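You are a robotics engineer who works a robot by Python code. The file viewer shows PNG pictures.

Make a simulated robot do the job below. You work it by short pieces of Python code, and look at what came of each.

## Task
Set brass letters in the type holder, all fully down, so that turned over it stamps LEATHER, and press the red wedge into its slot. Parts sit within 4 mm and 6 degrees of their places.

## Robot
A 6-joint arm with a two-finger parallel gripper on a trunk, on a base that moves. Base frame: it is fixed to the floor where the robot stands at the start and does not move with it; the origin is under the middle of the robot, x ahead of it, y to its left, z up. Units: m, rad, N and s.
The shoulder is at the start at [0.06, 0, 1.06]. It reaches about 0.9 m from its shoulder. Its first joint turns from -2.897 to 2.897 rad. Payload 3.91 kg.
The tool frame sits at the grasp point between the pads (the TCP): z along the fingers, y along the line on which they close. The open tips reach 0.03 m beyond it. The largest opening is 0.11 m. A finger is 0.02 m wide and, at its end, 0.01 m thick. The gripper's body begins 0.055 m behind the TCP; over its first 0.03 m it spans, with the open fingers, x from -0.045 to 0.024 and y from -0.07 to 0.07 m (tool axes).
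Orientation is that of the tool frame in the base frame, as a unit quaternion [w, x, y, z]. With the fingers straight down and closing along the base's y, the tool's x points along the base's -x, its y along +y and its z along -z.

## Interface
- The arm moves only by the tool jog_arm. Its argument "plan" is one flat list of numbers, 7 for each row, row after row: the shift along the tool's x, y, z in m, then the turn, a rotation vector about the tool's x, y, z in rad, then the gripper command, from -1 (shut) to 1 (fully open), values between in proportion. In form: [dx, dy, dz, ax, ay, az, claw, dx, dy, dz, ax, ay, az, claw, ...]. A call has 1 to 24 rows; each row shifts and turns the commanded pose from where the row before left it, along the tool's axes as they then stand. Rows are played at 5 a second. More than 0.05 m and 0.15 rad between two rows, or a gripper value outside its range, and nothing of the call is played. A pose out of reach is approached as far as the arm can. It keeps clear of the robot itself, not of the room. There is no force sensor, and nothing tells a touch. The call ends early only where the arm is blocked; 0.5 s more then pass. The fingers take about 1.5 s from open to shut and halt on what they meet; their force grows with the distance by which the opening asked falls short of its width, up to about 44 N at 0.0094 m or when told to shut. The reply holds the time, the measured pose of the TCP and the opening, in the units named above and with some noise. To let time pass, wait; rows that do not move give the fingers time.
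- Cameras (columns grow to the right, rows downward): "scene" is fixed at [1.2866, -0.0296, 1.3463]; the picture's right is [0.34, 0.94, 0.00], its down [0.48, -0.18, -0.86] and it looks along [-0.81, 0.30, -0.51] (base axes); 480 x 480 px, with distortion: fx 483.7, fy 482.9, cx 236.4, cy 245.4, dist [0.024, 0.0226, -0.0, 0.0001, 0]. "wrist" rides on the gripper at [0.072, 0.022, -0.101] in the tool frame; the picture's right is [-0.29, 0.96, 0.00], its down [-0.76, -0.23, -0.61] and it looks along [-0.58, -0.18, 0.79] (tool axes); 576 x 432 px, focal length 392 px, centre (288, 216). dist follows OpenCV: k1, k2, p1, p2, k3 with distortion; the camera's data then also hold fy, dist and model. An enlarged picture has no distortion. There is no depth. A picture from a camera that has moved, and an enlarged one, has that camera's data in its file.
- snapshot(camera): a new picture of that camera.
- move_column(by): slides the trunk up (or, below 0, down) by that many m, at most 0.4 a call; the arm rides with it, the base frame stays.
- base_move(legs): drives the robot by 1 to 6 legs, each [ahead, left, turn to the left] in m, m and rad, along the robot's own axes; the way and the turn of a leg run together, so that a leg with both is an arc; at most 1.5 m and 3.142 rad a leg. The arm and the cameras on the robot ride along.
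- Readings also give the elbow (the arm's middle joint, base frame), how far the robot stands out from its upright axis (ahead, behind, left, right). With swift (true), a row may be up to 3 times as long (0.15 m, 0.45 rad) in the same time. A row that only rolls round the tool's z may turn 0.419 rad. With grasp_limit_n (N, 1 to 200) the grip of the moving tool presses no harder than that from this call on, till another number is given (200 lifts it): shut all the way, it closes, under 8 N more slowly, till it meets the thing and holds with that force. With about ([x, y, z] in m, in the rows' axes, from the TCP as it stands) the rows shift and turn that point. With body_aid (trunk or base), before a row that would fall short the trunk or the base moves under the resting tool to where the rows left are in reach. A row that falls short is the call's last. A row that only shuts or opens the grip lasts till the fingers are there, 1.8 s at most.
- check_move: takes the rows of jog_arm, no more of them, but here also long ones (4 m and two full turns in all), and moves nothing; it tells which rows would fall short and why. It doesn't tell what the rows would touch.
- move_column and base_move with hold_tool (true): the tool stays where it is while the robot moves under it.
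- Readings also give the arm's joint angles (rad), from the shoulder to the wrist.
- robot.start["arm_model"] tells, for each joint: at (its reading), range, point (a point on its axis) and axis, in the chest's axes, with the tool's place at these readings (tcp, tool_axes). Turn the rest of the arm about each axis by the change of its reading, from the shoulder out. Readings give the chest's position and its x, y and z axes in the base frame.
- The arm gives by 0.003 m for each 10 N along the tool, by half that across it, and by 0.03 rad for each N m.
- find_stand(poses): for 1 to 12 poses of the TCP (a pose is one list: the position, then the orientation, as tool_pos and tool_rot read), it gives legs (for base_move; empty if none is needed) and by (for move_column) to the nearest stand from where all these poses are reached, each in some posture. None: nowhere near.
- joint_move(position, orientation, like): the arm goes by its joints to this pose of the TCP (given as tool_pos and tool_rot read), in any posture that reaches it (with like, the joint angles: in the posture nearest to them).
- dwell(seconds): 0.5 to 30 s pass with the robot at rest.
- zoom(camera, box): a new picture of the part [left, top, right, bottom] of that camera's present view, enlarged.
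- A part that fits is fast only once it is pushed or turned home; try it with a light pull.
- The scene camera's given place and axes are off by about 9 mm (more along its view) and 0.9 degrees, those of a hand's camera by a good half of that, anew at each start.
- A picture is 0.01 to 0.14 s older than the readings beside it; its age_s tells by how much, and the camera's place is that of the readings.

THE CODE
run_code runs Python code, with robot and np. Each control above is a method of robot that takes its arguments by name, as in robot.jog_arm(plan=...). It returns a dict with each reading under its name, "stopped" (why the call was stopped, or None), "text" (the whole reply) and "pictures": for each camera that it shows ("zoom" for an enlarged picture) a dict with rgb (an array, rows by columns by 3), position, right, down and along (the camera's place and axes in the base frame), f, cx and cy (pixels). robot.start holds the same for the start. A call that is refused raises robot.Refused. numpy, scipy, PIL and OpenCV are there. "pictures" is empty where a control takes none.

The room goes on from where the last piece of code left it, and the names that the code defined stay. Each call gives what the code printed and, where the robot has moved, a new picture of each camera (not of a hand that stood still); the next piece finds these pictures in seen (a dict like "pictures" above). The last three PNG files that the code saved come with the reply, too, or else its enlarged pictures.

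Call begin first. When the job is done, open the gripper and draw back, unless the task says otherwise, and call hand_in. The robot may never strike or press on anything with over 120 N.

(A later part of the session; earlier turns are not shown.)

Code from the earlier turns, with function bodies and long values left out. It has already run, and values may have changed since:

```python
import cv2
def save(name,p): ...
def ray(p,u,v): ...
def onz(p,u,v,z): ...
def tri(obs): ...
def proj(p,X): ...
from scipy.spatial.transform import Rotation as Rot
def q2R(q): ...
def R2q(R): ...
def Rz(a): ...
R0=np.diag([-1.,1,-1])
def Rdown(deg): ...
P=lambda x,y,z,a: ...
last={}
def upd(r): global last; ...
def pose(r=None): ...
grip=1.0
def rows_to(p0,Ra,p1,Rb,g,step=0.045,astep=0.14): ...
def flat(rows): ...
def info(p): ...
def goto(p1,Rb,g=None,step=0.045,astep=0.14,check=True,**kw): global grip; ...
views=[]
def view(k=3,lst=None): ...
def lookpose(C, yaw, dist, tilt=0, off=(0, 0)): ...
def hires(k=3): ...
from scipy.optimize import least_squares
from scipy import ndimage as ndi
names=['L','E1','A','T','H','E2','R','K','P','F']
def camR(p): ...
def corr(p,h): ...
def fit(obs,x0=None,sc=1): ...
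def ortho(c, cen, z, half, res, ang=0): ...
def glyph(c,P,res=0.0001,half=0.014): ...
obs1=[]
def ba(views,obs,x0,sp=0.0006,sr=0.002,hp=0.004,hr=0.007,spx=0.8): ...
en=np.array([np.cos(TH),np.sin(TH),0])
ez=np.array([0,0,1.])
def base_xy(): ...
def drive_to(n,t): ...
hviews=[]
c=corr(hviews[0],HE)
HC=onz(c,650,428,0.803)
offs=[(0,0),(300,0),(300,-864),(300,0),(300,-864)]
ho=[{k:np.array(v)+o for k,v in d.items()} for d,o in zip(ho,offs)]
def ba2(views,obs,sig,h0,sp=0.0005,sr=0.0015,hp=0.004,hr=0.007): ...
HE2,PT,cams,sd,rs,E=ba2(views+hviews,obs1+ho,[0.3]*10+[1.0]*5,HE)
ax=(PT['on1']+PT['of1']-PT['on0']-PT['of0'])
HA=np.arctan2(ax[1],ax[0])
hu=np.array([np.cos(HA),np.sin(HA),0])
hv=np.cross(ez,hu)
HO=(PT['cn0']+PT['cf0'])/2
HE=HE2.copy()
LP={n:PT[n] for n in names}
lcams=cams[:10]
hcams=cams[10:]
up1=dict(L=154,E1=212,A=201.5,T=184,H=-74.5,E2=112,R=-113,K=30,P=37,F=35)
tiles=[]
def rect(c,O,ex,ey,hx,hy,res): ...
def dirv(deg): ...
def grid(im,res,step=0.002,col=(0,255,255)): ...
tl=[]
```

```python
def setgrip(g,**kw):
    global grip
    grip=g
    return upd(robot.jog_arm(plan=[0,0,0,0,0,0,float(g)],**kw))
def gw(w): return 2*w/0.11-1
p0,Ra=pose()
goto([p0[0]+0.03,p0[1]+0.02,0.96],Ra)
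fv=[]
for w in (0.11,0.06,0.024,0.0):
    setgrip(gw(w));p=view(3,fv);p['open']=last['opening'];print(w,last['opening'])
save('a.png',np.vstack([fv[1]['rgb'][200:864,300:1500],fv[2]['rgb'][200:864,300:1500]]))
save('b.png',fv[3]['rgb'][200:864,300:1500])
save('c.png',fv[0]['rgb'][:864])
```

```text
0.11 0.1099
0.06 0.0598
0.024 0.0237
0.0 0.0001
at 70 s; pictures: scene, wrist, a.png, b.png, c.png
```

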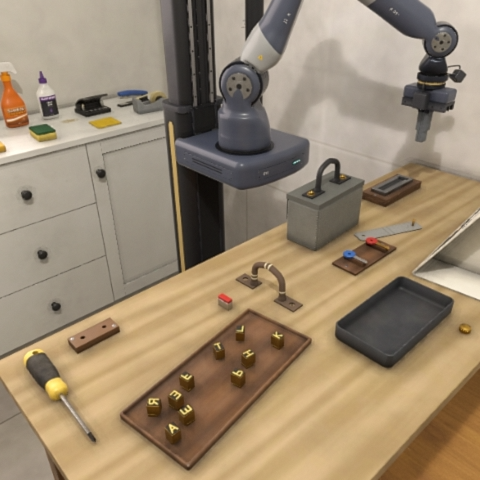

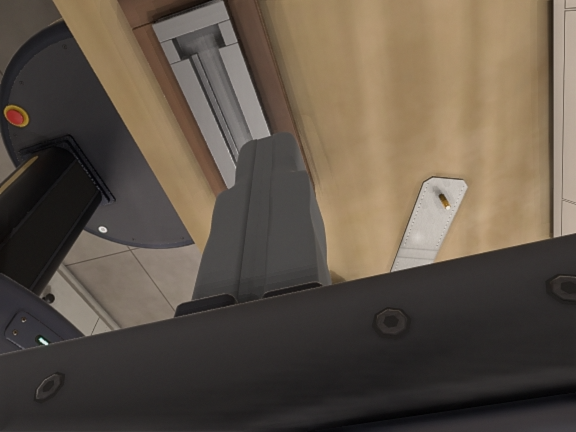

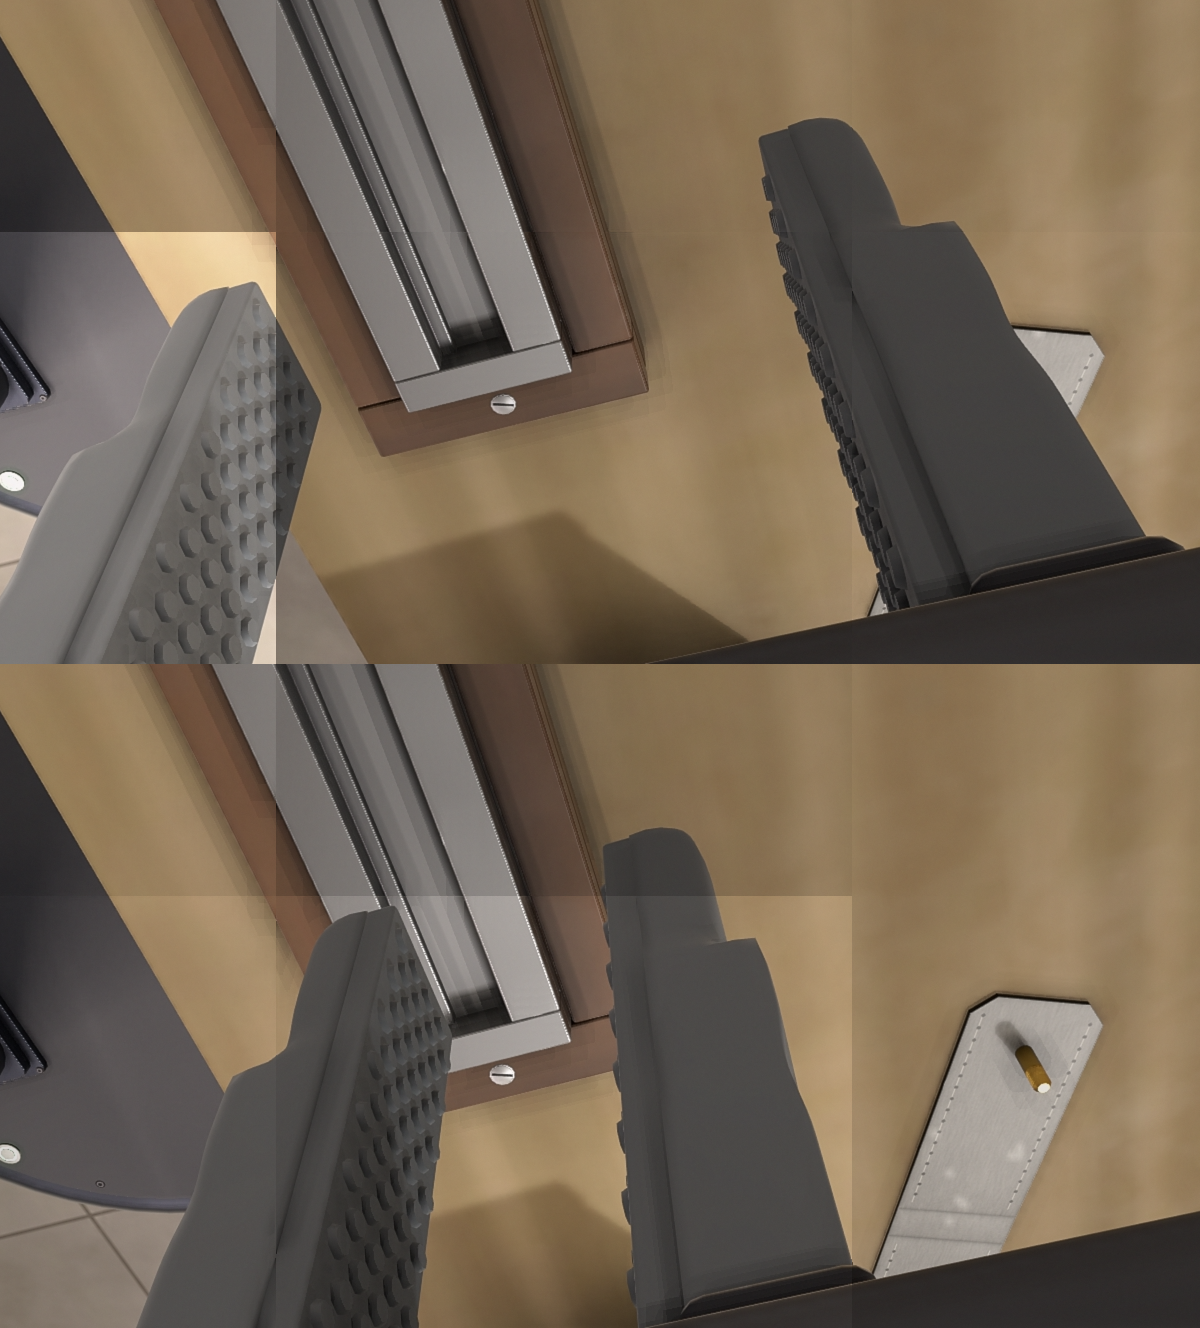

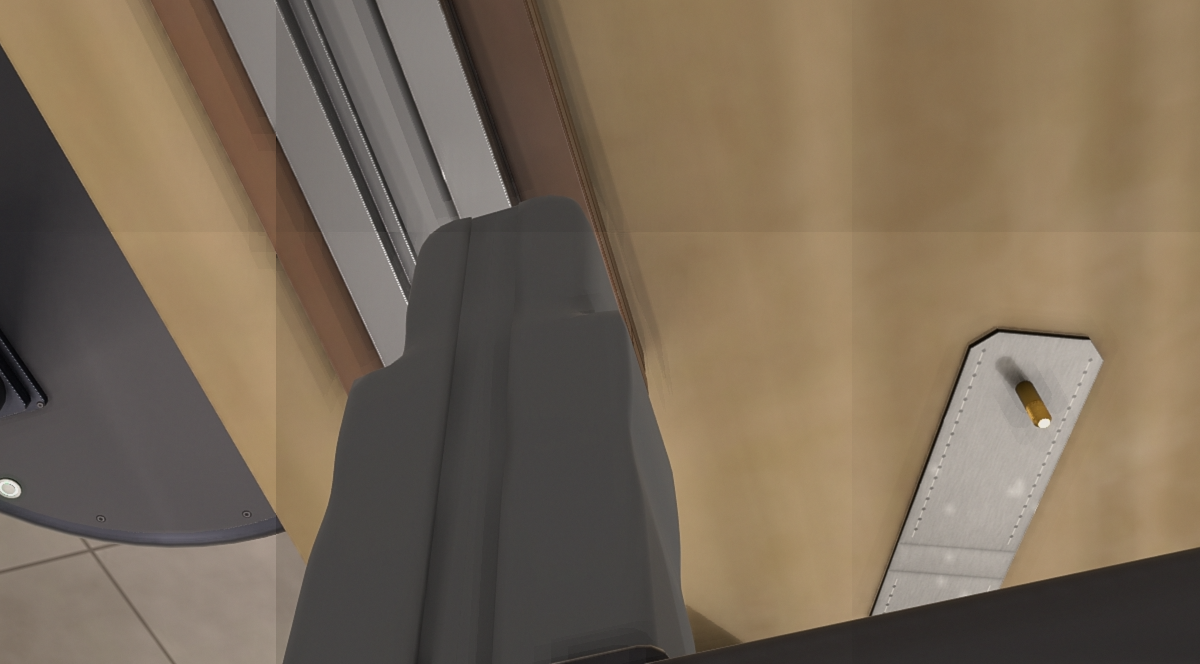

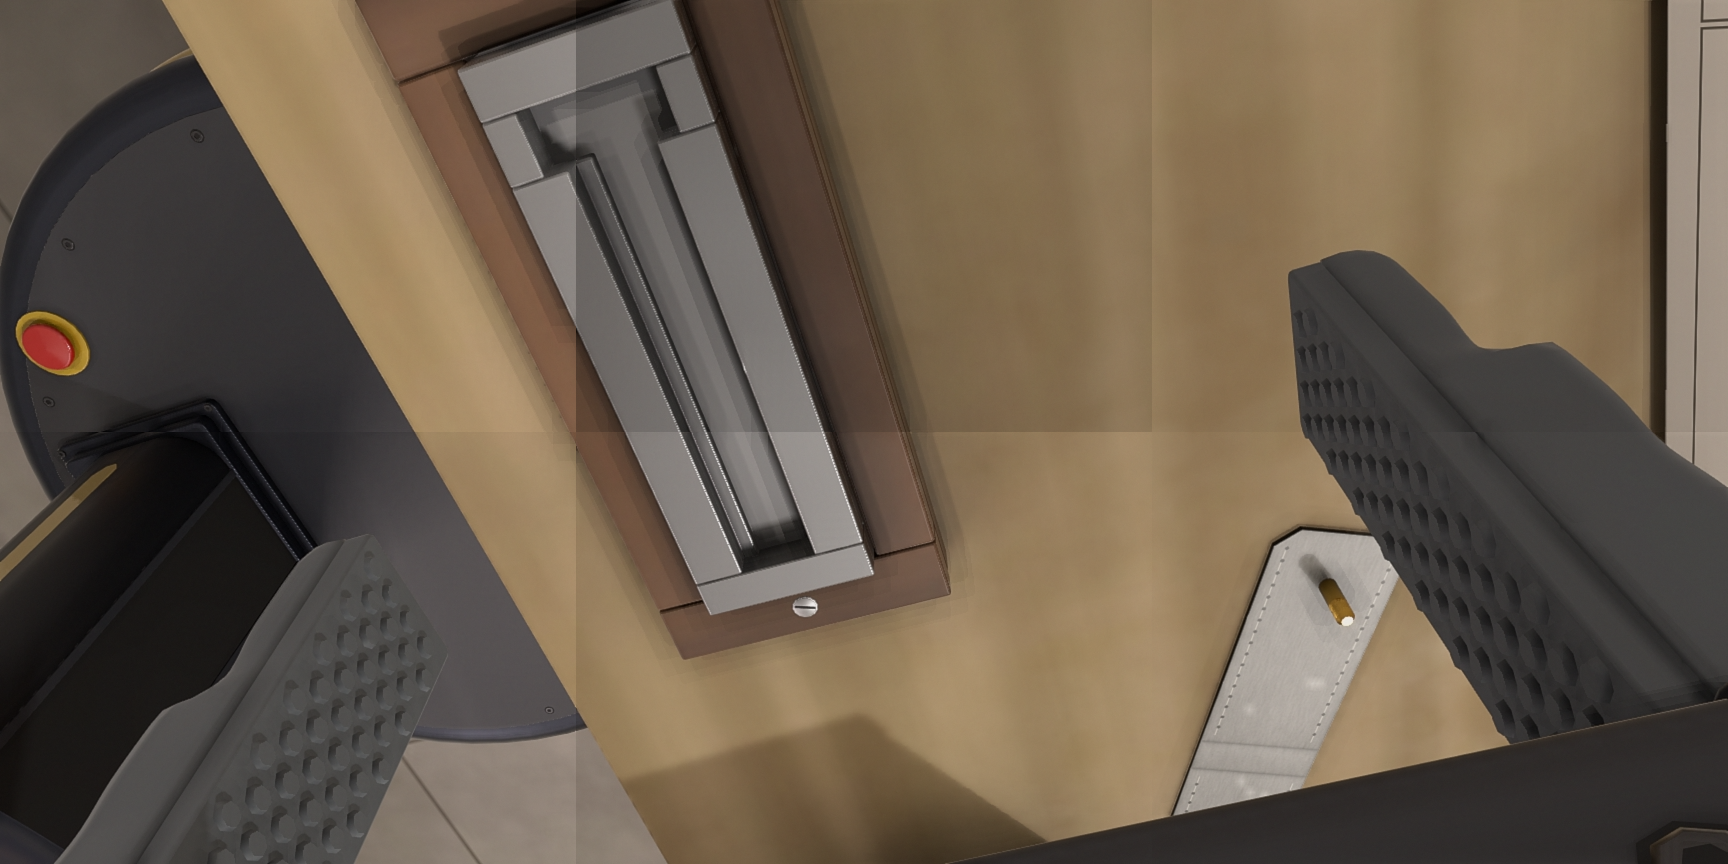

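```python
allv=views+hviews+fv
cp=np.mean([v['tool'][1].T@(v['position']-v['tool'][0]) for v in allv],0)
cR=Rot.from_matrix([v['tool'][1].T@camR(v) for v in allv]).mean().as_matrix()
print(cp,cR.T)
nomcam=dict(position=cp,right=cR[:,0],down=cR[:,1],along=cR[:,2],f=1176.9,cx=864.,cy=648.)
TC=corr(nomcam,HE)
def shifted(c,d): q=dict(c);q['position']=c['position']-np.array(d);return q
for nm,sg,pts in [('Lnear',-1,[(371,535),(554,482),(695,442)]),('Lfar',-1,[(448,654),(622,608),(752,571)]),('Rnear',1,[(1288,271),(1059,337),(904,382)])]:
    X,e=tri([(shifted(TC,[0,sg*w/2,0]),*uv) for w,uv in zip((0.1099,0.0598,0.0237),pts)]);print(nm,(X*1000).round(2),np.round(e,5))
# silhouettes of closed fingers, on plane x=+0.005 and x=0
def onplane(c,u,v,n,d):
    o,r=ray(c,u,v);n=np.array(n,float);return o+r*(d-o@n)/(r@n)
for uv in [(885,420),(912,505),(920,512),(945,565),(980,750),(720,450),(705,555),(652,582),(630,700)]:
    print(uv,[(onplane(TC,*uv,[1,0,0],xx)*1000).round(1) for xx in (0.01,0.0)])
for v in fv: print(v['tool'][0],v['position'],v['q'])
```

```text
[ 0.07146852  0.02180334 -0.10154128] [[-2.90268422e-01  9.56945185e-01  3.95504569e-04]
 [-7.59812870e-01 -2.30221348e-01 -6.08015241e-01]
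 [-5.81746204e-01 -1.76788134e-01  7.93925255e-01]]
Lnear [10.51 -0.65 25.91] [4.e-05 9.e-05 5.e-05]
Lfar [-8.5  -0.4  25.39] [0.00011 0.00012 0.00021]
Rnear [10.27  1.17 26.41] [3.e-05 4.e-05 4.e-05]
(885, 420) [array([10. , 10.5, 18.8]), array([ 0. ,  8. , 39.5])]
(912, 505) [array([10. , 12.8, -0.7]), array([ 0. , 10.7, 16.7])]
(920, 512) [array([10. , 13.5, -2.4]), array([ 0. , 11.6, 14.7])]
(945, 565) [array([ 10. ,  15.4, -12.3]), array([ 0. , 13.7,  3. ])]
(980, 750) [array([ 10. ,  16.4, -36.7]), array([  0. ,  14.9, -25.8])]
(720, 450) [array([10. , -9.2, 22.9]), array([  0. , -15.2,  44.5])]
(705, 555) [array([10. , -8.6,  0.4]), array([  0. , -14.5,  17.9])]
(652, 582) [array([ 10. , -14. ,  -2.1]), array([  0. , -20.8,  15.1])]
(630, 700) [array([ 10. , -13.3, -20.5]), array([  0. , -20. ,  -6.7])]
[0.3187 0.7992 0.9592] [0.3114 0.8727 1.0616] [-0.583, 0.621, 0.0, 1.525, 0.002, 0.995, 2.154]
[0.3192 0.7994 0.9598] [0.3102 0.874  1.061 ] [-0.583, 0.623, 0.0, 1.522, 0.0, 1.0, 2.154]
[0.3189 0.7993 0.9591] [0.3113 0.8733 1.0607] [-0.583, 0.62, 0.0, 1.529, 0.002, 0.988, 2.152]
[0.3187 0.7995 0.9594] [0.3111 0.8736 1.0609] [-0.585, 0.621, 0.0, 1.527, 0.002, 0.991, 2.154]
at 70 s; pictures: none, as the robot has not moved
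```

```python
HO=HO.copy();HO[2]=0.8120
def Hw(u,v,z=0): return HO+u*hu+v*hv+z*ez
def hortho(c,z=0,res=0.0001,u0=-0.03,u1=0.145,vh=0.03):
    return rect(c,Hw((u0+u1)/2,0,z),hu,hv,(u1-u0)/2,vh,res)
save('a.png',np.vstack([hortho(c,res=0.000125,vh=0.025) for c in hcams[:3]]))
save('b.png',np.vstack([hortho(c,res=0.000125,vh=0.025) for c in hcams[3:]]+[hortho(corr(fv[0],HE),res=0.000125,vh=0.025)]))
```

```text
at 70 s; pictures: a.png, b.png
```

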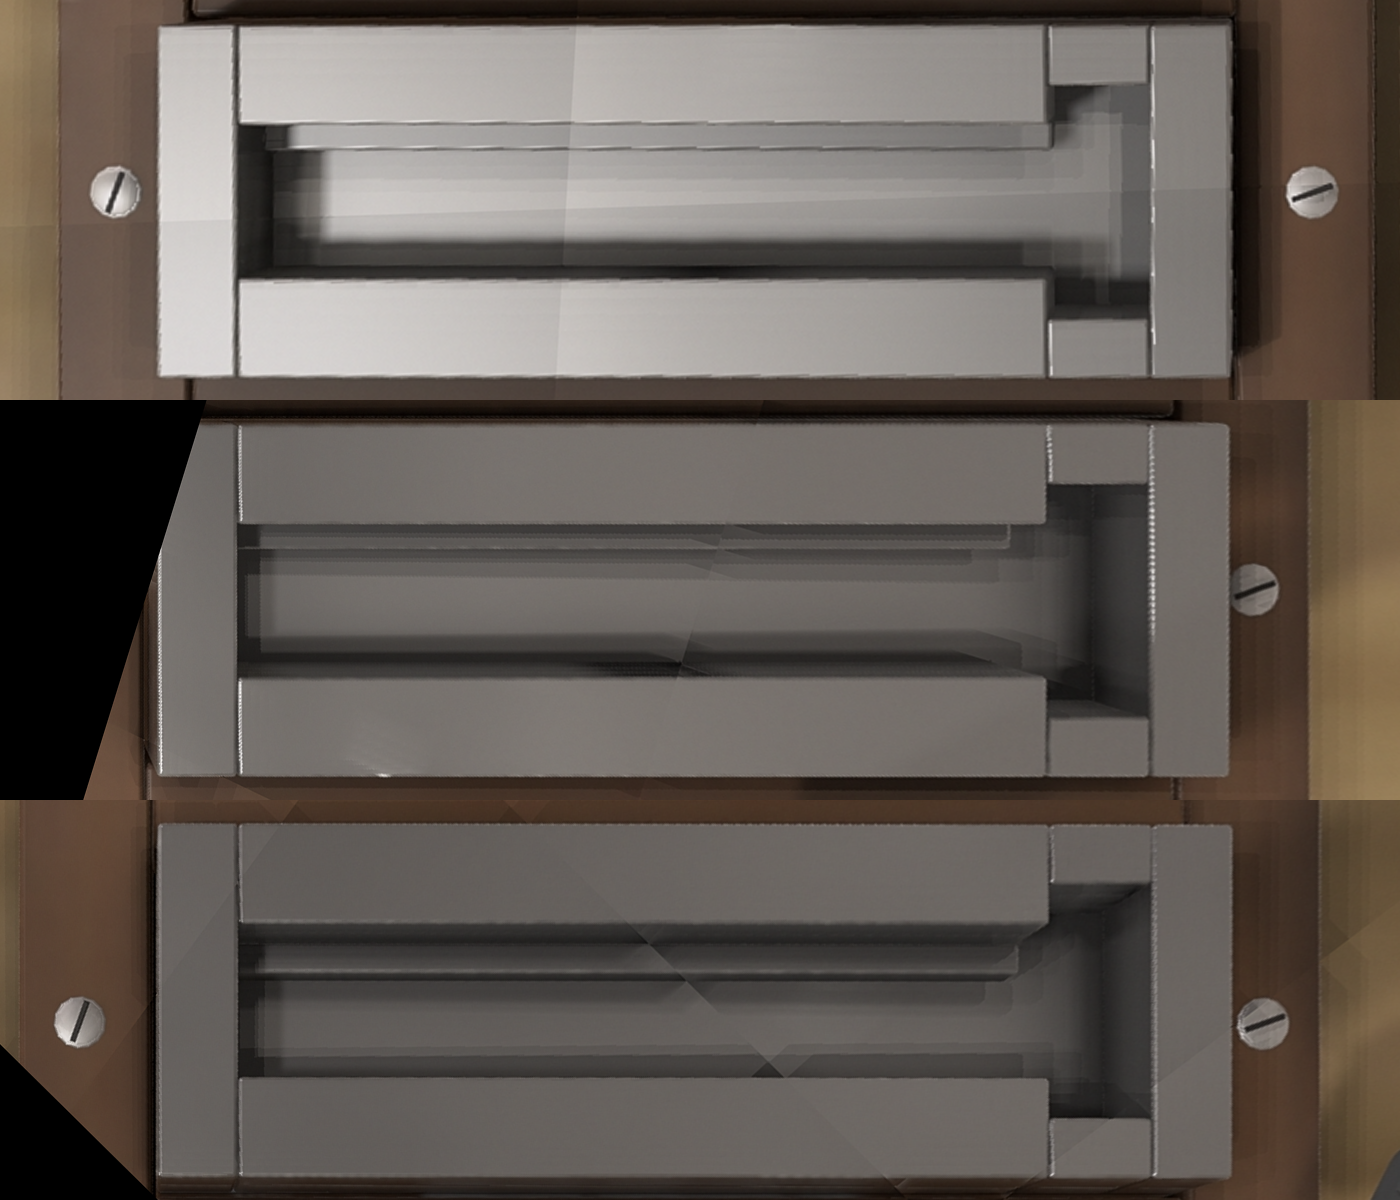

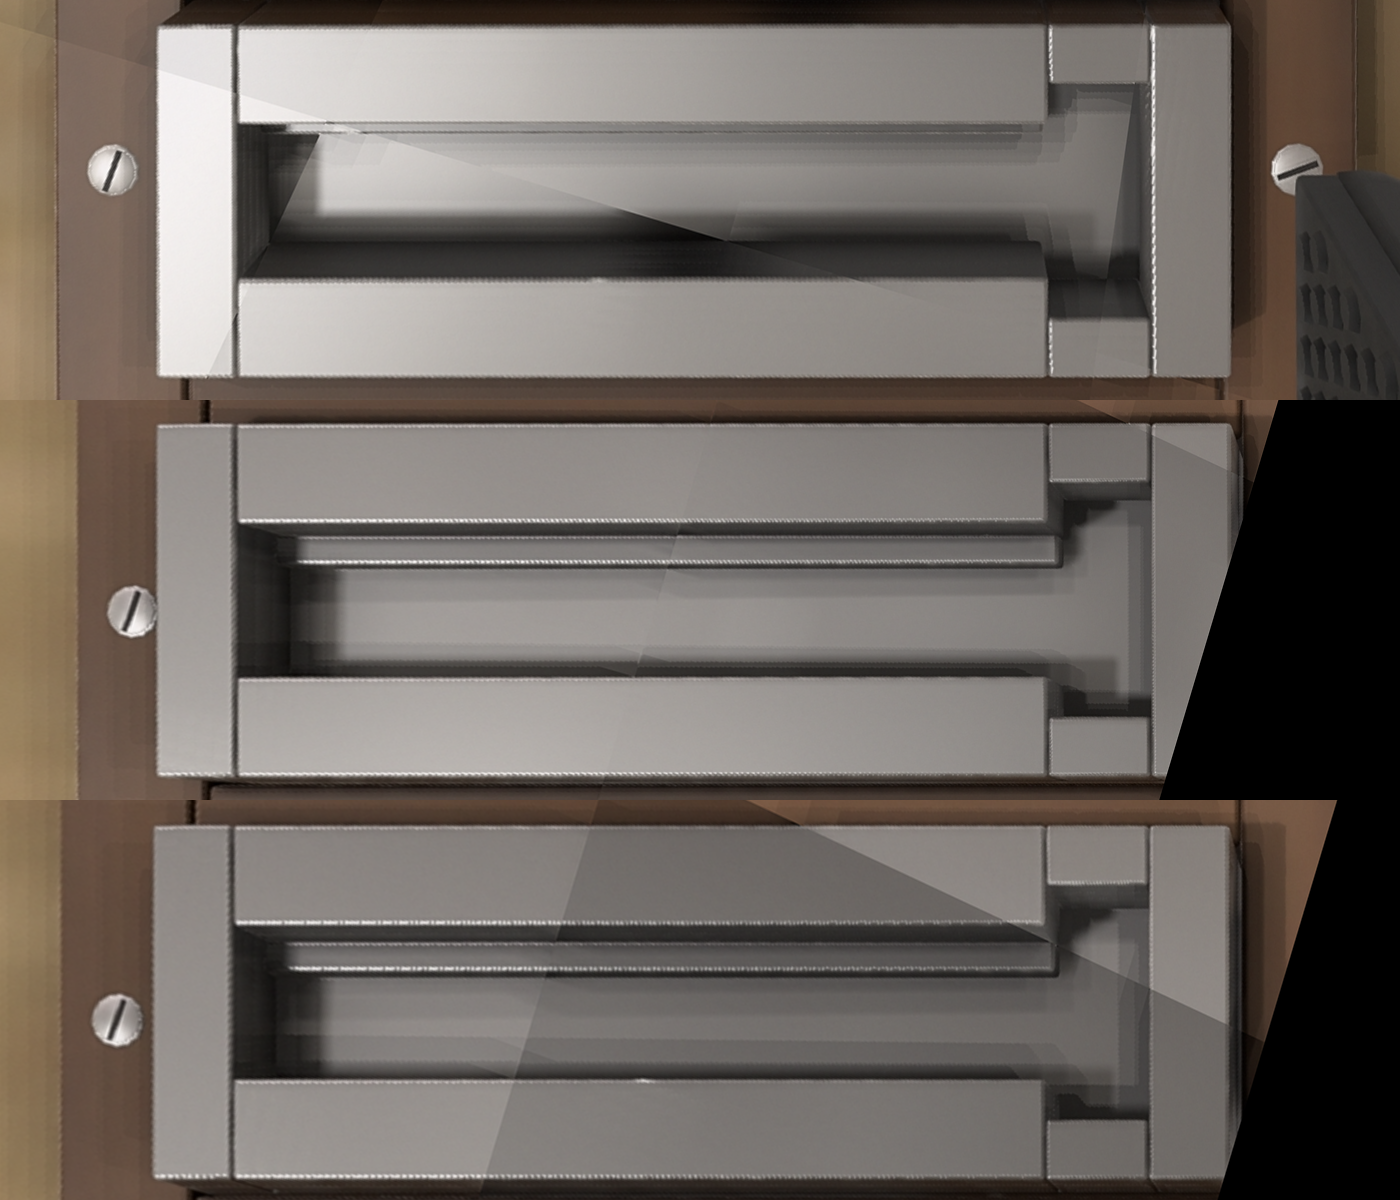

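```python
HO=HO-0.0004*hu-0.00012*hv
def segs():
    S_=[]
    def addU(v,u0,u1):
        n=max(1,int(round((u1-u0)/5)))
        for a in np.linspace(u0,u1,n+1)[:-1]: S_.append((a+(u1-u0)/n/2,v,0,(u1-u0)/n/2))
    def addV(u,v0,v1):
        n=max(1,int(round((v1-v0)/4)))
        for a in np.linspace(v0,v1,n+1)[:-1]: S_.append((u,a+(v1-v0)/n/2,1,(v1-v0)/n/2))
    for s in (1,-1):
        addU(21.85*s,-9,123);addU(9.75*s,1,100);addU(14.8*s,102.3,113.2)
    addV(-9.85,-21,21);addV(124.1,-21,21);addV(0,-21,21);addV(114.15,-21,21);addV(101.3,10.5,21);addV(101.3,-21,-10.5)
    return np.array(S_)
SEG=segs()
def boxpts(lo,hi): return np.array([[x,y,z] for x in (lo[0],hi[0]) for y in (lo[1],hi[1]) for z in (lo[2],hi[2])])
def paint(mask,c,P):
    cv2.fillConvexPoly(mask,cv2.convexHull(np.round(proj(c,P).T).astype(np.int32)),0)
def toolcam(p):
    q=dict(TC);q['f'],q['cx'],q['cy']=p['f'],p['cx'],p['cy'];q['rgb']=p['rgb'];return q
def selfmask(p,w,held=False):
    m=np.ones(p['rgb'].shape[:2],np.uint8);c=toolcam(p);k=p['f']/392.3
    for s in (1,-1):
        paint(m,c,boxpts([-.010,s*(w/2-.001),-.005],[.0115,s*(w/2+.0115),.0275]))
        paint(m,c,boxpts([-.011,s*(w/2-.001),-.055],[.012,s*(w/2+.018),.003]))
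    if held: paint(m,c,boxpts([-.014,-.011,.012],[.014,.011,.043]))
    P=np.array([[0,348],[576,230],[576,432],[0,432]],float);P=(P-[288,216])*k+[p['cx'],p['cy']]
    cv2.fillConvexPoly(m,P.astype(np.int32),0)
    m[p['rgb'].sum(2)==0]=0
    return m
def toolof(c):
    R=camR(c)@camR(TC).T;return c['position']-R@TC['position'],R
def camof(p,tp,tR):
    q=dict(p);q['position']=tp+tR@TC['position'];q['right'],q['down'],q['along']=(tR@camR(TC)).T;return q
def priorcam(p):
    tp1,R1=toolof(corr(p,HE));tp2,R2=p['tool']
    return camof(p,(tp1+tp2)/2,Rot.from_matrix([R1,R2]).mean().as_matrix())
def movecam(c,e,about):
    q=dict(c);dR=Rot.from_rotvec(e[3:]).as_matrix()
    q['position']=about+dR@(c['position']-about)+e[:3];q['right'],q['down'],q['along']=(dR@camR(c)).T;return q
placed=[]  # u centres (m) of the letters standing in the holder
def track(p,held=False,show=None,search=3.0,verbose=False):
    c0=priorcam(p);tp0=toolof(c0)[0]
    m=selfmask(p,p['open'],held)
    for uu in placed: paint(m,c0,np.array([Hw(*x) for x in boxpts([uu-.009,-.0115,-.002],[uu+.009,.0115,.0145])]))
    e=np.zeros(6);res=0.1;u0,u1,vh=-16,130,28
    for it in range(3):
        c=movecam(c0,e,tp0)
        im=hortho(c,res=res/1000,u0=u0/1000,u1=u1/1000,vh=vh/1000)
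        cm=dict(c);cm['rgb']=m*255;mo=hortho(cm,res=res/1000,u0=u0/1000,u1=u1/1000,vh=vh/1000)>250
        f=np.log(im.astype(np.float32)+25)
        G=[np.abs(cv2.Sobel(f,cv2.CV_32F,0,1,ksize=3)).sum(2),np.abs(cv2.Sobel(f,cv2.CV_32F,1,0,ksize=3)).sum(2)]
        W=int(search/res)+10 if it==0 else 12
        prof=[];ids=[]
        for i,(u,v,o,hl) in enumerate(SEG):
            x=(u-u0)/res-.5;y=(vh-v)/res-.5;t=np.arange(-hl/res,hl/res,2);s=np.arange(-W,W+1)
            if o==0: yy,xx=np.meshgrid(y-s,x+t,indexing='ij')
            else: xx,yy=np.meshgrid(x+s,y+t,indexing='ij')
            mm=ndi.map_coordinates(mo,[yy,xx],order=0)
            if mm[W-8:W+9].mean()<0.99: continue
            g=(ndi.map_coordinates(G[int(o)],[yy,xx],order=1)*mm).mean(1)
            prof.append(ndi.gaussian_filter1d(g,1.8));ids.append(i)
        prof=np.array(prof);sg=SEG[ids];cen=np.zeros(len(ids))
        if it==0:
            pn=prof/(prof.max(1,keepdims=True)+0.15);best=[];um=sg[:,0].mean()
            for o in (0,1):
                k=np.where(sg[:,2]==o)[0];b=(-1,0,0)
                for th in (np.arange(-0.012,0.0121,0.002) if o==0 else [0]):
                    for d in range(-int(search/res),int(search/res)+1):
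                        j=np.clip(np.round(W+d+th*(sg[k,0]-um)/res).astype(int),0,2*W);sc=pn[k,j].sum()*(1-0.1*(d*res/search)**2)
                        if sc>b[0]: b=(sc,d,th)
                cen[k]=b[1]+b[2]*(sg[k,0]-um)/res
        D=[];ok=[]
        for g,ce in zip(prof,cen):
            j0=int(round(W+ce));lo,hi=max(1,j0-6),min(2*W-1,j0+6);j=lo+np.argmax(g[lo:hi+1])
            den=g[j-1]-2*g[j]+g[j+1];ok.append(lo<j<hi and g[j]>0.25 and den<0)
            D.append((j-W+(0.5*(g[j-1]-g[j+1])/den if den<0 else 0))*res)
        D=np.array(D);ok=np.array(ok);sg=sg[ok];D=D[ok];o1=sg[:,2]==1
        Pm=np.array([Hw((u+d*(o==1))/1000,(v+d*(o==0))/1000) for (u,v,o,hl),d in zip(sg,D)])
        dirs=(Pm-c['position'])@camR(c)
        def r_(e):
            cc=movecam(c0,e,tp0);d=dirs@camR(cc).T;X=cc['position']+d*((HO[2]-cc['position'][2])/d[:,2])[:,None]-HO
            r=np.where(o1,X@hu*1000-sg[:,0],X@hv*1000-sg[:,1])/0.15
            r=np.sign(r)*np.sqrt(np.log1p(r*r))
            return np.r_[r*0.7,e/np.array([.002,.002,.0005,.0015,.0015,.005])]
        s=least_squares(r_,e,x_scale=0.001);e=s.x
    c=movecam(c0,e,tp0)
    if verbose: print('track n',(~o1).sum(),o1.sum(),'med',np.median(np.abs(D)).round(3),'corr',(e*1000).round(2))
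    if show:
        im=hortho(c,res=res/1000,u0=u0/1000,u1=u1/1000,vh=vh/1000).copy()
        for (u,v,o,hl) in sg: cv2.circle(im,(int((u-u0)/res),int((vh-v)/res)),2,(255,0,0),-1)
        save(show,im)
    return c
def hcoord(P): d=np.array(P)-HO;return np.array([d@hu,d@hv,d@ez]).T*1000
RH=np.array([hu,hv,ez]).T
Rplace=Rz(HA+np.pi)@R0
def herr(R,Rt=None): return Rot.from_matrix(RH.T@R@(Rplace if Rt is None else Rt).T@RH).as_rotvec()*1000
for v in hviews: v['open']=0.11
for v in hviews+fv:
    c=track(v,verbose=True,show='a.png');tp,tR=toolof(c);print(hcoord(tp).round(2),herr(tR).round(1))
```

```text
track n 95 46 med 0.065 corr [-0.15  0.11 -0.67 -0.44  0.39 -1.53]
[112.23   0.27 135.87] [ 329.6 -245.3 1851.2]
track n 93 41 med 0.076 corr [-0.    0.51 -0.16  0.41  0.15 -0.15]
[34.8   5.17 86.22] [   11.9     4.4 -3140.1]
track n 96 37 med 0.139 corr [-0.56  0.57  0.06  1.32 -0.22 -0.01]
[ 41.6  -14.25  84.69] [   -2.3    -6.6 -2050.2]
track n 96 46 med 0.078 corr [-0.09 -0.34 -0.24 -0.81  0.95  1.26]
[60.59 19.25 86.7 ] [-8.0000e-01 -1.8000e+00  1.5794e+03]
track n 93 36 med 0.107 corr [ 0.06 -0.12 -0.82  0.1  -0.32 -0.73]
[75.46 -6.97 87.92] [1.5 0.4 7.8]
track n 96 45 med 0.123 corr [-0.3  -0.73 -0.65  0.1  -0.68  0.06]
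[ 81.95 -40.78 146.99] [0.2 0.  8.3]
track n 95 43 med 0.135 corr [ 0.72 -1.22 -0.13 -0.42 -0.84 -0.45]
[ 81.83 -41.43 147.59] [1.8 2.  7.8]
track n 77 36 med 0.118 corr [ 0.02 -1.11 -0.2  -0.27 -0.67 -1.  ]
[ 81.93 -41.29 146.8 ] [-2.6 -3.1  7.1]
track n 63 24 med 0.109 corr [-0.2  -1.15 -0.5   0.17 -0.5   0.99]
[ 82.23 -40.95 146.78] [-2.8 -2.2  9.1]
at 70 s; pictures: a.png
```

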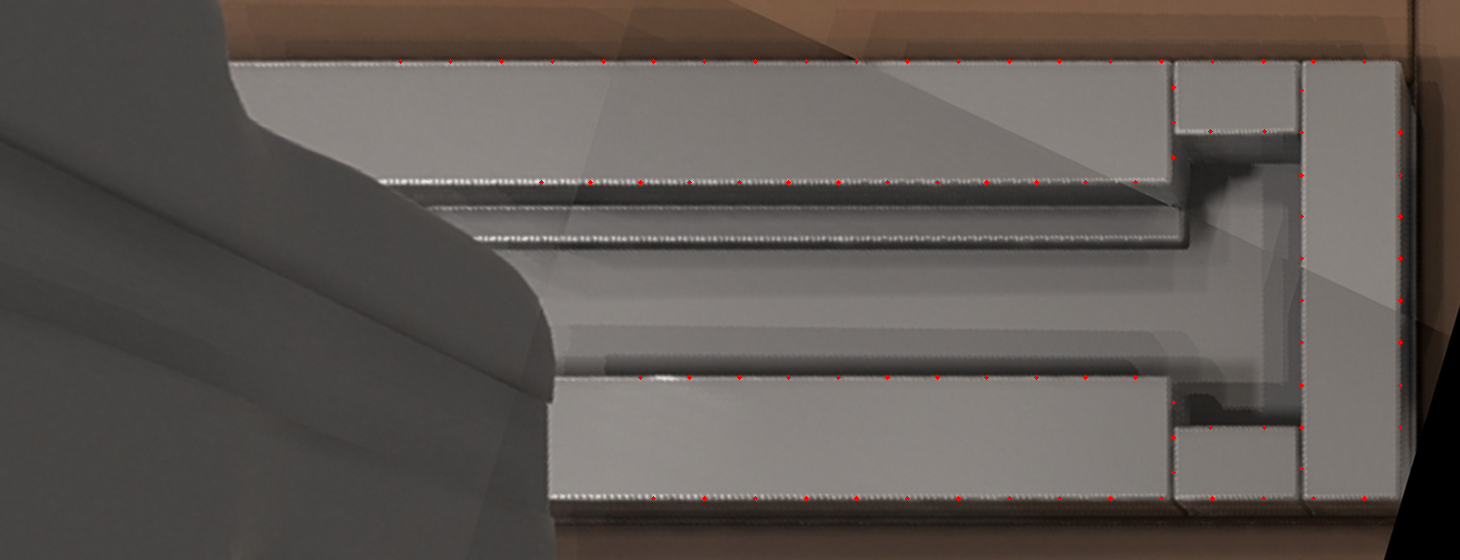

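```python
def hires(k=3,cols=None):
    w,h=576//k,432//k
    out=np.zeros((432*k,576*k,3),np.uint8);q=None
    for i in range(k):
        if i*h>=288: break
        for j in (cols or range(k)):
            p=robot.zoom(camera='wrist',box=[j*w,i*h,(j+1)*w,(i+1)*h])['pictures']['zoom']
            out[i*432:(i+1)*432,j*576:(j+1)*576]=p['rgb']
            if q is None: q=dict(p);q['cx']=288.*k;q['cy']=216.*k
    q['rgb']=out
    return q
def look(box=(48,0,432,288)):
    # one enlarged picture, no dwell
    p=dict(robot.zoom(camera='wrist',box=list(box))['pictures']['zoom']);p['tool']=pose();p['open']=last['opening'];return p
def look3(cols=(0,1)):
    p=hires(3,cols);p['tool']=pose();p['open']=last['opening'];return p
def step(d=(0,0,0),a=(0,0,0),n=1,pad=0,**kw):
    row=[x/n for x in d]+[x/n for x in a]+[grip]
    return upd(robot.jog_arm(plan=flat([row]*n+[[0]*6+[grip]]*pad),**kw))
goto(Hw(0.05,0,0.06),Rplace,g=gw(0.024))
def rep(tag):
    p=look3();c=track(p);tp,tR=toolof(c)
    print(tag,last['t'],'vis',hcoord(tp).round(2),herr(tR).round(1),'read',hcoord(p['tool'][0]).round(1),last['joint angles'])
rep('arrive');rep('again')
for i in range(2): upd(robot.dwell(seconds=1));rep('dwell')
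for i in range(3): step();rep('zero')
for i in range(3): step((0,0.0005,0));rep('y+.5')
for i in range(3): step((0.0005,0,0));rep('x+.5')
for i in range(3): step((0,0,0.002));rep('z+2')
save('a.png',np.zeros((8,8,3),np.uint8))
```

```text
arrive 71.2 vis [49.67  0.86 58.78] [-0.2  0.2 -2.1] read [49.9  1.1 59.9] [-0.576, 0.703, 0.0, 1.759, 0.0, 0.679, 2.155]
again 71.2 vis [49.66  0.87 58.76] [-0.2  0.2 -2. ] read [49.9  1.1 59.9] [-0.576, 0.703, 0.0, 1.759, 0.0, 0.679, 2.155]
dwell 72.2 vis [49.69  0.79 59.1 ] [ 0.2  1.6 -2.1] read [49.8  1.  60.3] [-0.576, 0.702, 0.0, 1.759, 0.0, 0.681, 2.155]
dwell 73.2 vis [49.66  0.8  59.05] [ 0.3  1.6 -2. ] read [49.8  1.  60.2] [-0.576, 0.702, 0.0, 1.759, 0.0, 0.681, 2.155]
zero 73.4 vis [49.65  0.81 59.04] [ 0.3  1.6 -2. ] read [49.8  1.  60.2] [-0.576, 0.702, 0.0, 1.759, 0.0, 0.681, 2.155]
zero 73.7 vis [49.6   0.85 59.07] [-0.6  1.1 -2.1] read [49.8  1.  60.3] [-0.576, 0.702, 0.0, 1.759, 0.0, 0.681, 2.155]
zero 74.0 vis [49.59  0.85 59.05] [-0.6  1.1 -2.1] read [49.8  1.  60.2] [-0.576, 0.702, 0.0, 1.759, 0.0, 0.681, 2.155]
y+.5 74.3 vis [49.59  0.85 59.05] [-0.6  1.1 -2. ] read [49.8  1.  60.2] [-0.576, 0.702, 0.0, 1.759, 0.0, 0.681, 2.155]
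y+.5 74.7 vis [50.02 -0.46 59.79] [-0.2  1.3 -2. ] read [50.6 -0.7 60.4] [-0.574, 0.703, 0.0, 1.756, 0.0, 0.684, 2.154]
y+.5 75.4 vis [49.89 -1.72 58.81] [ 0.9  1.3 -2.3] read [50.5 -2.2 58.7] [-0.572, 0.707, 0.0, 1.751, 0.0, 0.684, 2.152]
x+.5 75.7 vis [50.11 -1.57 59.11] [ 1.6  1.8 -2.1] read [50.7 -1.9 59. ] [-0.574, 0.705, 0.0, 1.751, 0.0, 0.684, 2.152]
x+.5 76.0 vis [50.13 -1.49 59.13] [ 0.2  2.  -2. ] read [50.7 -1.9 59. ] [-0.574, 0.705, 0.0, 1.752, 0.0, 0.684, 2.152]
x+.5 76.7 vis [51.98 -1.3  58.9 ] [ 0.3  1.4 -2.1] read [51.6 -2.  59.3] [-0.578, 0.709, 0.0, 1.749, 0.0, 0.684, 2.157]
z+2 77.2 vis [51.29 -1.02 57.44] [ 1.6  1.9 -2. ] read [51.8 -1.1 57.2] [-0.576, 0.71, 0.0, 1.751, 0.0, 0.681, 2.155]
z+2 77.7 vis [51.5  -0.76 55.83] [ 2.2  2.4 -2. ] read [51.2 -0.5 55.7] [-0.578, 0.714, 0.0, 1.752, 0.0, 0.677, 2.157]
z+2 78.3 vis [51.72 -1.18 53.08] [ 1.2  1.5 -2.3] read [52.  -1.2 54. ] [-0.578, 0.721, 0.0, 1.749, 0.0, 0.672, 2.157]
at 78 s; pictures: scene, wrist, a.png
```

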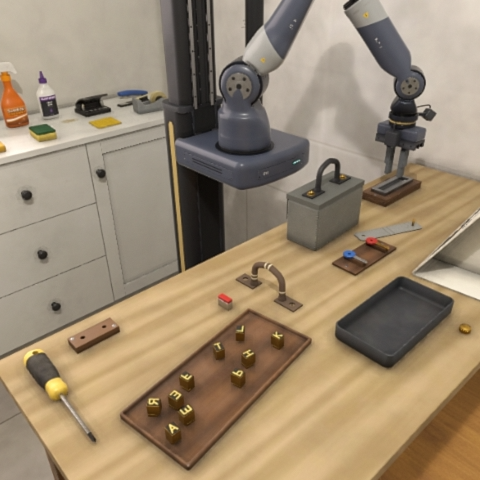

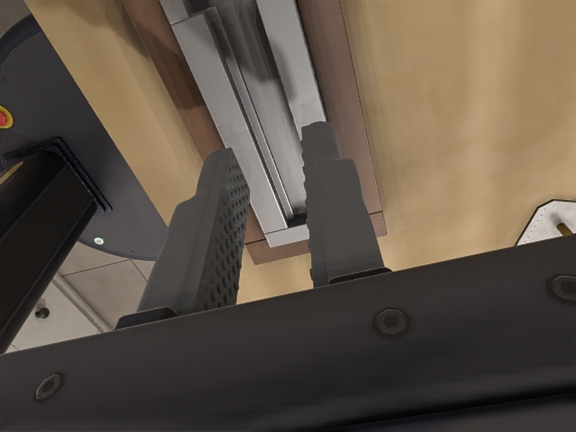

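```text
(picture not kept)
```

```python
c=hcams[4];P=Hw(0.00625+0.0004,0,0);uv=proj(c,P)
print('floor',hcoord(onplane(c,*uv,hu,HO@hu)))
ZP=LP['L'][2]-0.0012
LET={};tiles=[]
for n in names:
    ims=[ortho(c,LP[n],ZP,0.016,0.0001,up1[n]-90) for c,o in zip(lcams,obs1) if n in o]
    X=ims[0][1];im=np.median([i[0] for i in ims],0).astype(np.uint8);f=cv2.GaussianBlur(im.astype(float),(0,0),0.8)
    m=(f[...,0]-f[...,2]<22)&(f[...,0]<95)
    m=ndi.binary_opening(m,iterations=1);lab,k=ndi.label(m)
    keep=[i for i in range(1,k+1) if (lab[110:210,110:210]==i).sum()>50];m=np.isin(lab,keep)
    pts=np.argwhere(m)[:,::-1].astype(np.float32);(cx,cy),(w,h),a=cv2.minAreaRect(pts)
    if a>45: a-=90;w,h=h,w
    if a<-45: a+=90;w,h=h,w
    cen=np.array([ndi.map_coordinates(X[...,i],[[cy],[cx]],order=1)[0] for i in range(3)])
    LET[n]=(cen,up1[n]-a);print(n,cen.round(4),round(up1[n]-a,1),round(w,1),round(h,1))
    cv2.polylines(im,[cv2.boxPoints(((cx,cy),(w,h),a)).round().astype(np.int32)],True,(255,0,0));tiles.append(im[20:300,20:300])
save('a.png',np.vstack([np.hstack(tiles[:5]),np.hstack(tiles[5:])]))
def rectpts(c,ang,hx,hy,n=30):
    ex,ey=dirv(ang),dirv(ang+90);t=np.linspace(-1,1,n)[:,None]
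    return np.vstack([c+s*hx*ex+t*hy*ey for s in (1,-1)]+[c+t*hx*ex+s*hy*ey for s in (1,-1)])
order=['L','E2','A','T','H','E1','R']
for i,n in enumerate(order):
    cen,up=LET[n];R=Rdown(up-90)
    for m_ in names:
        if m_ in order[:i+1]: continue
        Q=(rectpts(LET[m_][0],LET[m_][1],.009,.007)-cen)@R*1000
        k=(Q[:,0]>-8)&(Q[:,0]<17)
        if k.any() and np.abs(Q[k,1]).min()<35: print(n,'neighbour',m_,'nearest |y|',Q[k,1][np.abs(Q[k,1]).argmin()].round(1),'at x',Q[k,0][np.abs(Q[k,1]).argmin()].round(1))
```

```text
floor [-4.34235742e-14  1.53331011e+00 -9.15010240e+00]
L [0.6992 0.1786 0.8082] 155.0 124.7 165.9
E1 [0.8005 0.0434 0.8082] 212.0 123.0 161.0
A [0.8541 0.0267 0.8082] 202.0 122.2 166.1
T [0.7269 0.1318 0.8082] 184.5 123.3 162.4
H [0.759  0.1707 0.8082] -74.5 122.0 163.0
E2 [0.8315 0.051  0.8082] 111.0 120.6 161.4
R [0.8023 0.0133 0.8082] -112.4 122.2 127.5
K [0.7359 0.2312 0.8082] 30.0 122.0 163.0
P [0.791  0.1417 0.8082] 36.6 122.2 163.0
F [0.7705 0.0672 0.8082] 32.2 121.9 161.9
E2 neighbour A nearest |y| -23.8 at x -7.7
H neighbour P nearest |y| 31.5 at x 16.9
E1 neighbour R nearest |y| 10.4 at x 16.8
at 78 s; pictures: a.png
```

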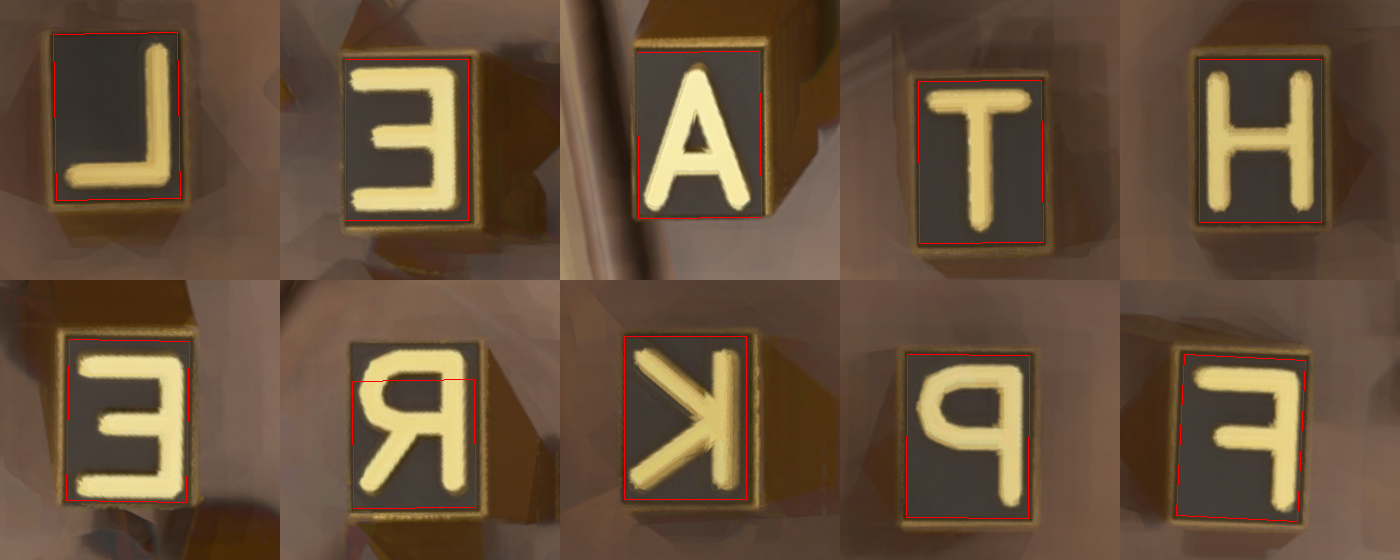

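```python
LET['R']=(LET['R'][0]+0.0018*dirv(-112.4),-112.4)
def yawof(R): return np.degrees(np.arctan2(-R[1,0],-R[0,0]))
def q7(): return last['joint angles'][6]
def goyaw(p1,yaw,g=None):
    # move with the tool pointing down, turning the way that keeps the last joint in range
    global grip
    if g is not None: grip=g
    p0,Ra=pose();p1=np.array(p1,float);b,h=base_xy();sh=b+0.06*dirv(np.degrees(h))
    q1=-(np.arctan2(*(p1-sh)[1::-1])-h)
    y0=yawof(Ra);c=[]
    for k in (-1,0,1,2,-2):
        d=yaw+360*k-y0;c.append((abs(q7()-np.radians(d)-(q1-last['joint angles'][0])),d))
    qq,d=min(c)
    if qq>2.97: raise RuntimeError('joint 7 would be %.2f'%qq)
    n=int(np.ceil(abs(d)/120+1e-9))
    for i in range(1,n+1): goto(p0+(p1-p0)*i/n,Rdown(y0+d*i/n))
def rise(z=1.02):
    p0,Ra=pose()
    if p0[2]<z: goto([p0[0],p0[1],z],Rdown(yawof(Ra)))
def travel(n,t,yaw):
    rise();b,h=base_xy()
    goyaw(b+0.47*en+1.02*ez,yaw)
    drive_to(n,t)
TIP=0.026;XC=-0.0045;YC=0.0003;GD=0.0085
def pickpose(n,dz=0):
    cen,up=LET[n];R=Rdown(up-90)
    return cen-R@np.array([XC,YC,TIP-GD])+dz*ez,R
def locate(n,show=None):
    p=look((180,40,372,184));c=priorcam(p)
    g,m,im=glyph(c,LP[n]);g,m,im=glyph(c,g)
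    tp,tR=toolof(c);cen=LET[n][0]+(g-LP[n])
    if show:
        im=im.copy();im[m^ndi.binary_erosion(m,iterations=2)]=(255,0,0);save(show,np.hstack([p['rgb'],cv2.resize(im,(432,432))]))
    rel=tR.T@(cen-tp)
    print(n,'world shift',((g-LP[n])*1000).round(1),'in tool',(rel*1000).round(1),'yaw err',round((yawof(tR)-(LET[n][1]-90)+180)%360-180,1),'area',m.sum())
    return rel,tR
travel(0.2,-0.1,65)
pp,R=pickpose('L',0.06);goyaw(pp,yawof(R),g=gw(0.028))
pp,R=pickpose('L',0.016);goto(pp,R,step=0.02)
rel,tR=locate('L','a.png')
```

```text
L world shift [ 0.6 -1.5 -0. ] in tool [-4.2 -2.3 30.6] yaw err 0.0 area 5012
at 90 s; pictures: scene, wrist, a.png
```

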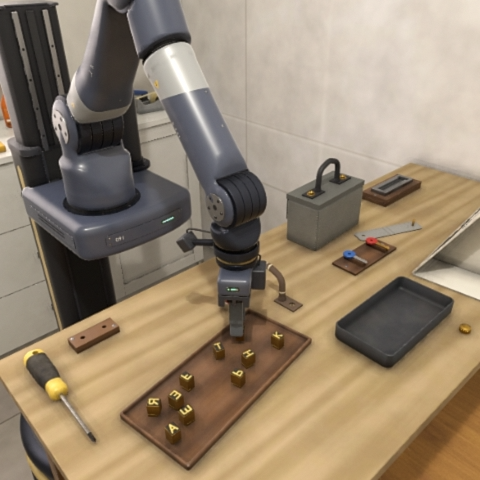

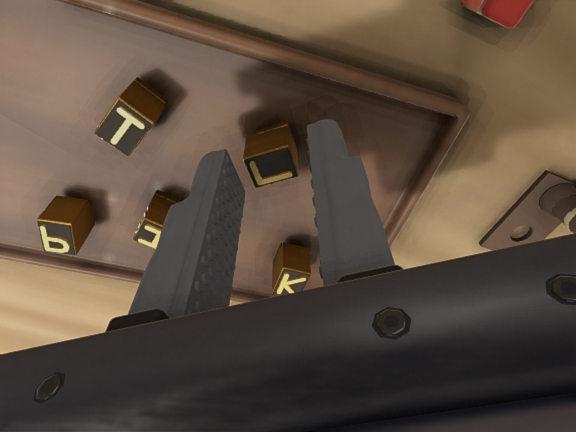

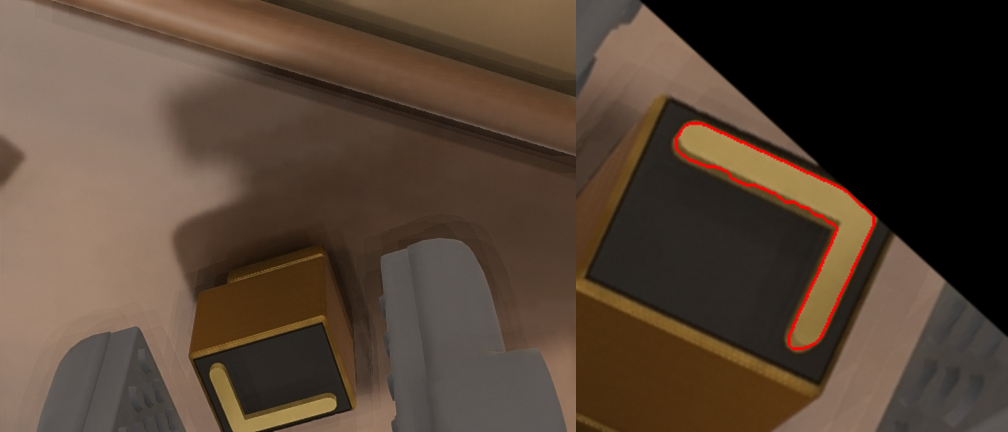

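```python
LBOX=(180,90,372,234)
def letter_lines():
    # letter in tool-like axes: origin top centre, x width, y toward glyph top, z down
    prof=[(-9,0),(9,0),(9,22),(-5,22),(-5,18),(-9,18)];L=[]
    for i in range(6):
        a,b=prof[i],prof[(i+1)%6];L.append(([7,*a],[7,*b]))
    L+=[([-7,-9,0],[-7,9,0]),([-7,-9,0],[7,-9,0]),([-7,9,0],[7,9,0])]
    return np.array(L)/1000
LL=letter_lines()
def draw(im,c,lines,col=(0,255,255)):
    for a,b in lines:
        A,B=proj(c,a)-.5,proj(c,b)-.5
        cv2.line(im,tuple(np.round(A*16).astype(int)),tuple(np.round(B*16).astype(int)),col,1,cv2.LINE_AA,4)
def locate(n,show=None):
    p=look(LBOX);c=priorcam(p)
    g,m,im=glyph(c,LP[n]);g,m,im=glyph(c,g)
    tp,tR=toolof(c);cen=LET[n][0]+(g-LP[n])
    rel=tR.T@(cen-tp)
    if show:
        im=im.copy();im[m^ndi.binary_erosion(m,iterations=2)]=(255,0,0);o=p['rgb'].copy()
        draw(o,c,cen+LL@Rdown(LET[n][1]-90).T)
        save(show,np.hstack([o,cv2.resize(im,(432,432))]))
    print(n,'world shift',((g-LP[n])*1000).round(1),'in tool',(rel*1000).round(1),'yaw err',round((yawof(tR)-(LET[n][1]-90)+180)%360-180,1),'area',m.sum())
    return rel,tR
print(pose()[0],pp);upd(robot.dwell(seconds=1));print(pose()[0])
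rel,tR=locate('L','a.png')
```

```text
[0.696  0.1743 0.8387] [0.69755106 0.1744008  0.84173207]
[0.696  0.1743 0.839 ]
L world shift [ 4.  10.6  0. ] in tool [-16.6  -0.3  30.8] yaw err 0.1 area 29197
at 91 s; pictures: scene, wrist, a.png
```

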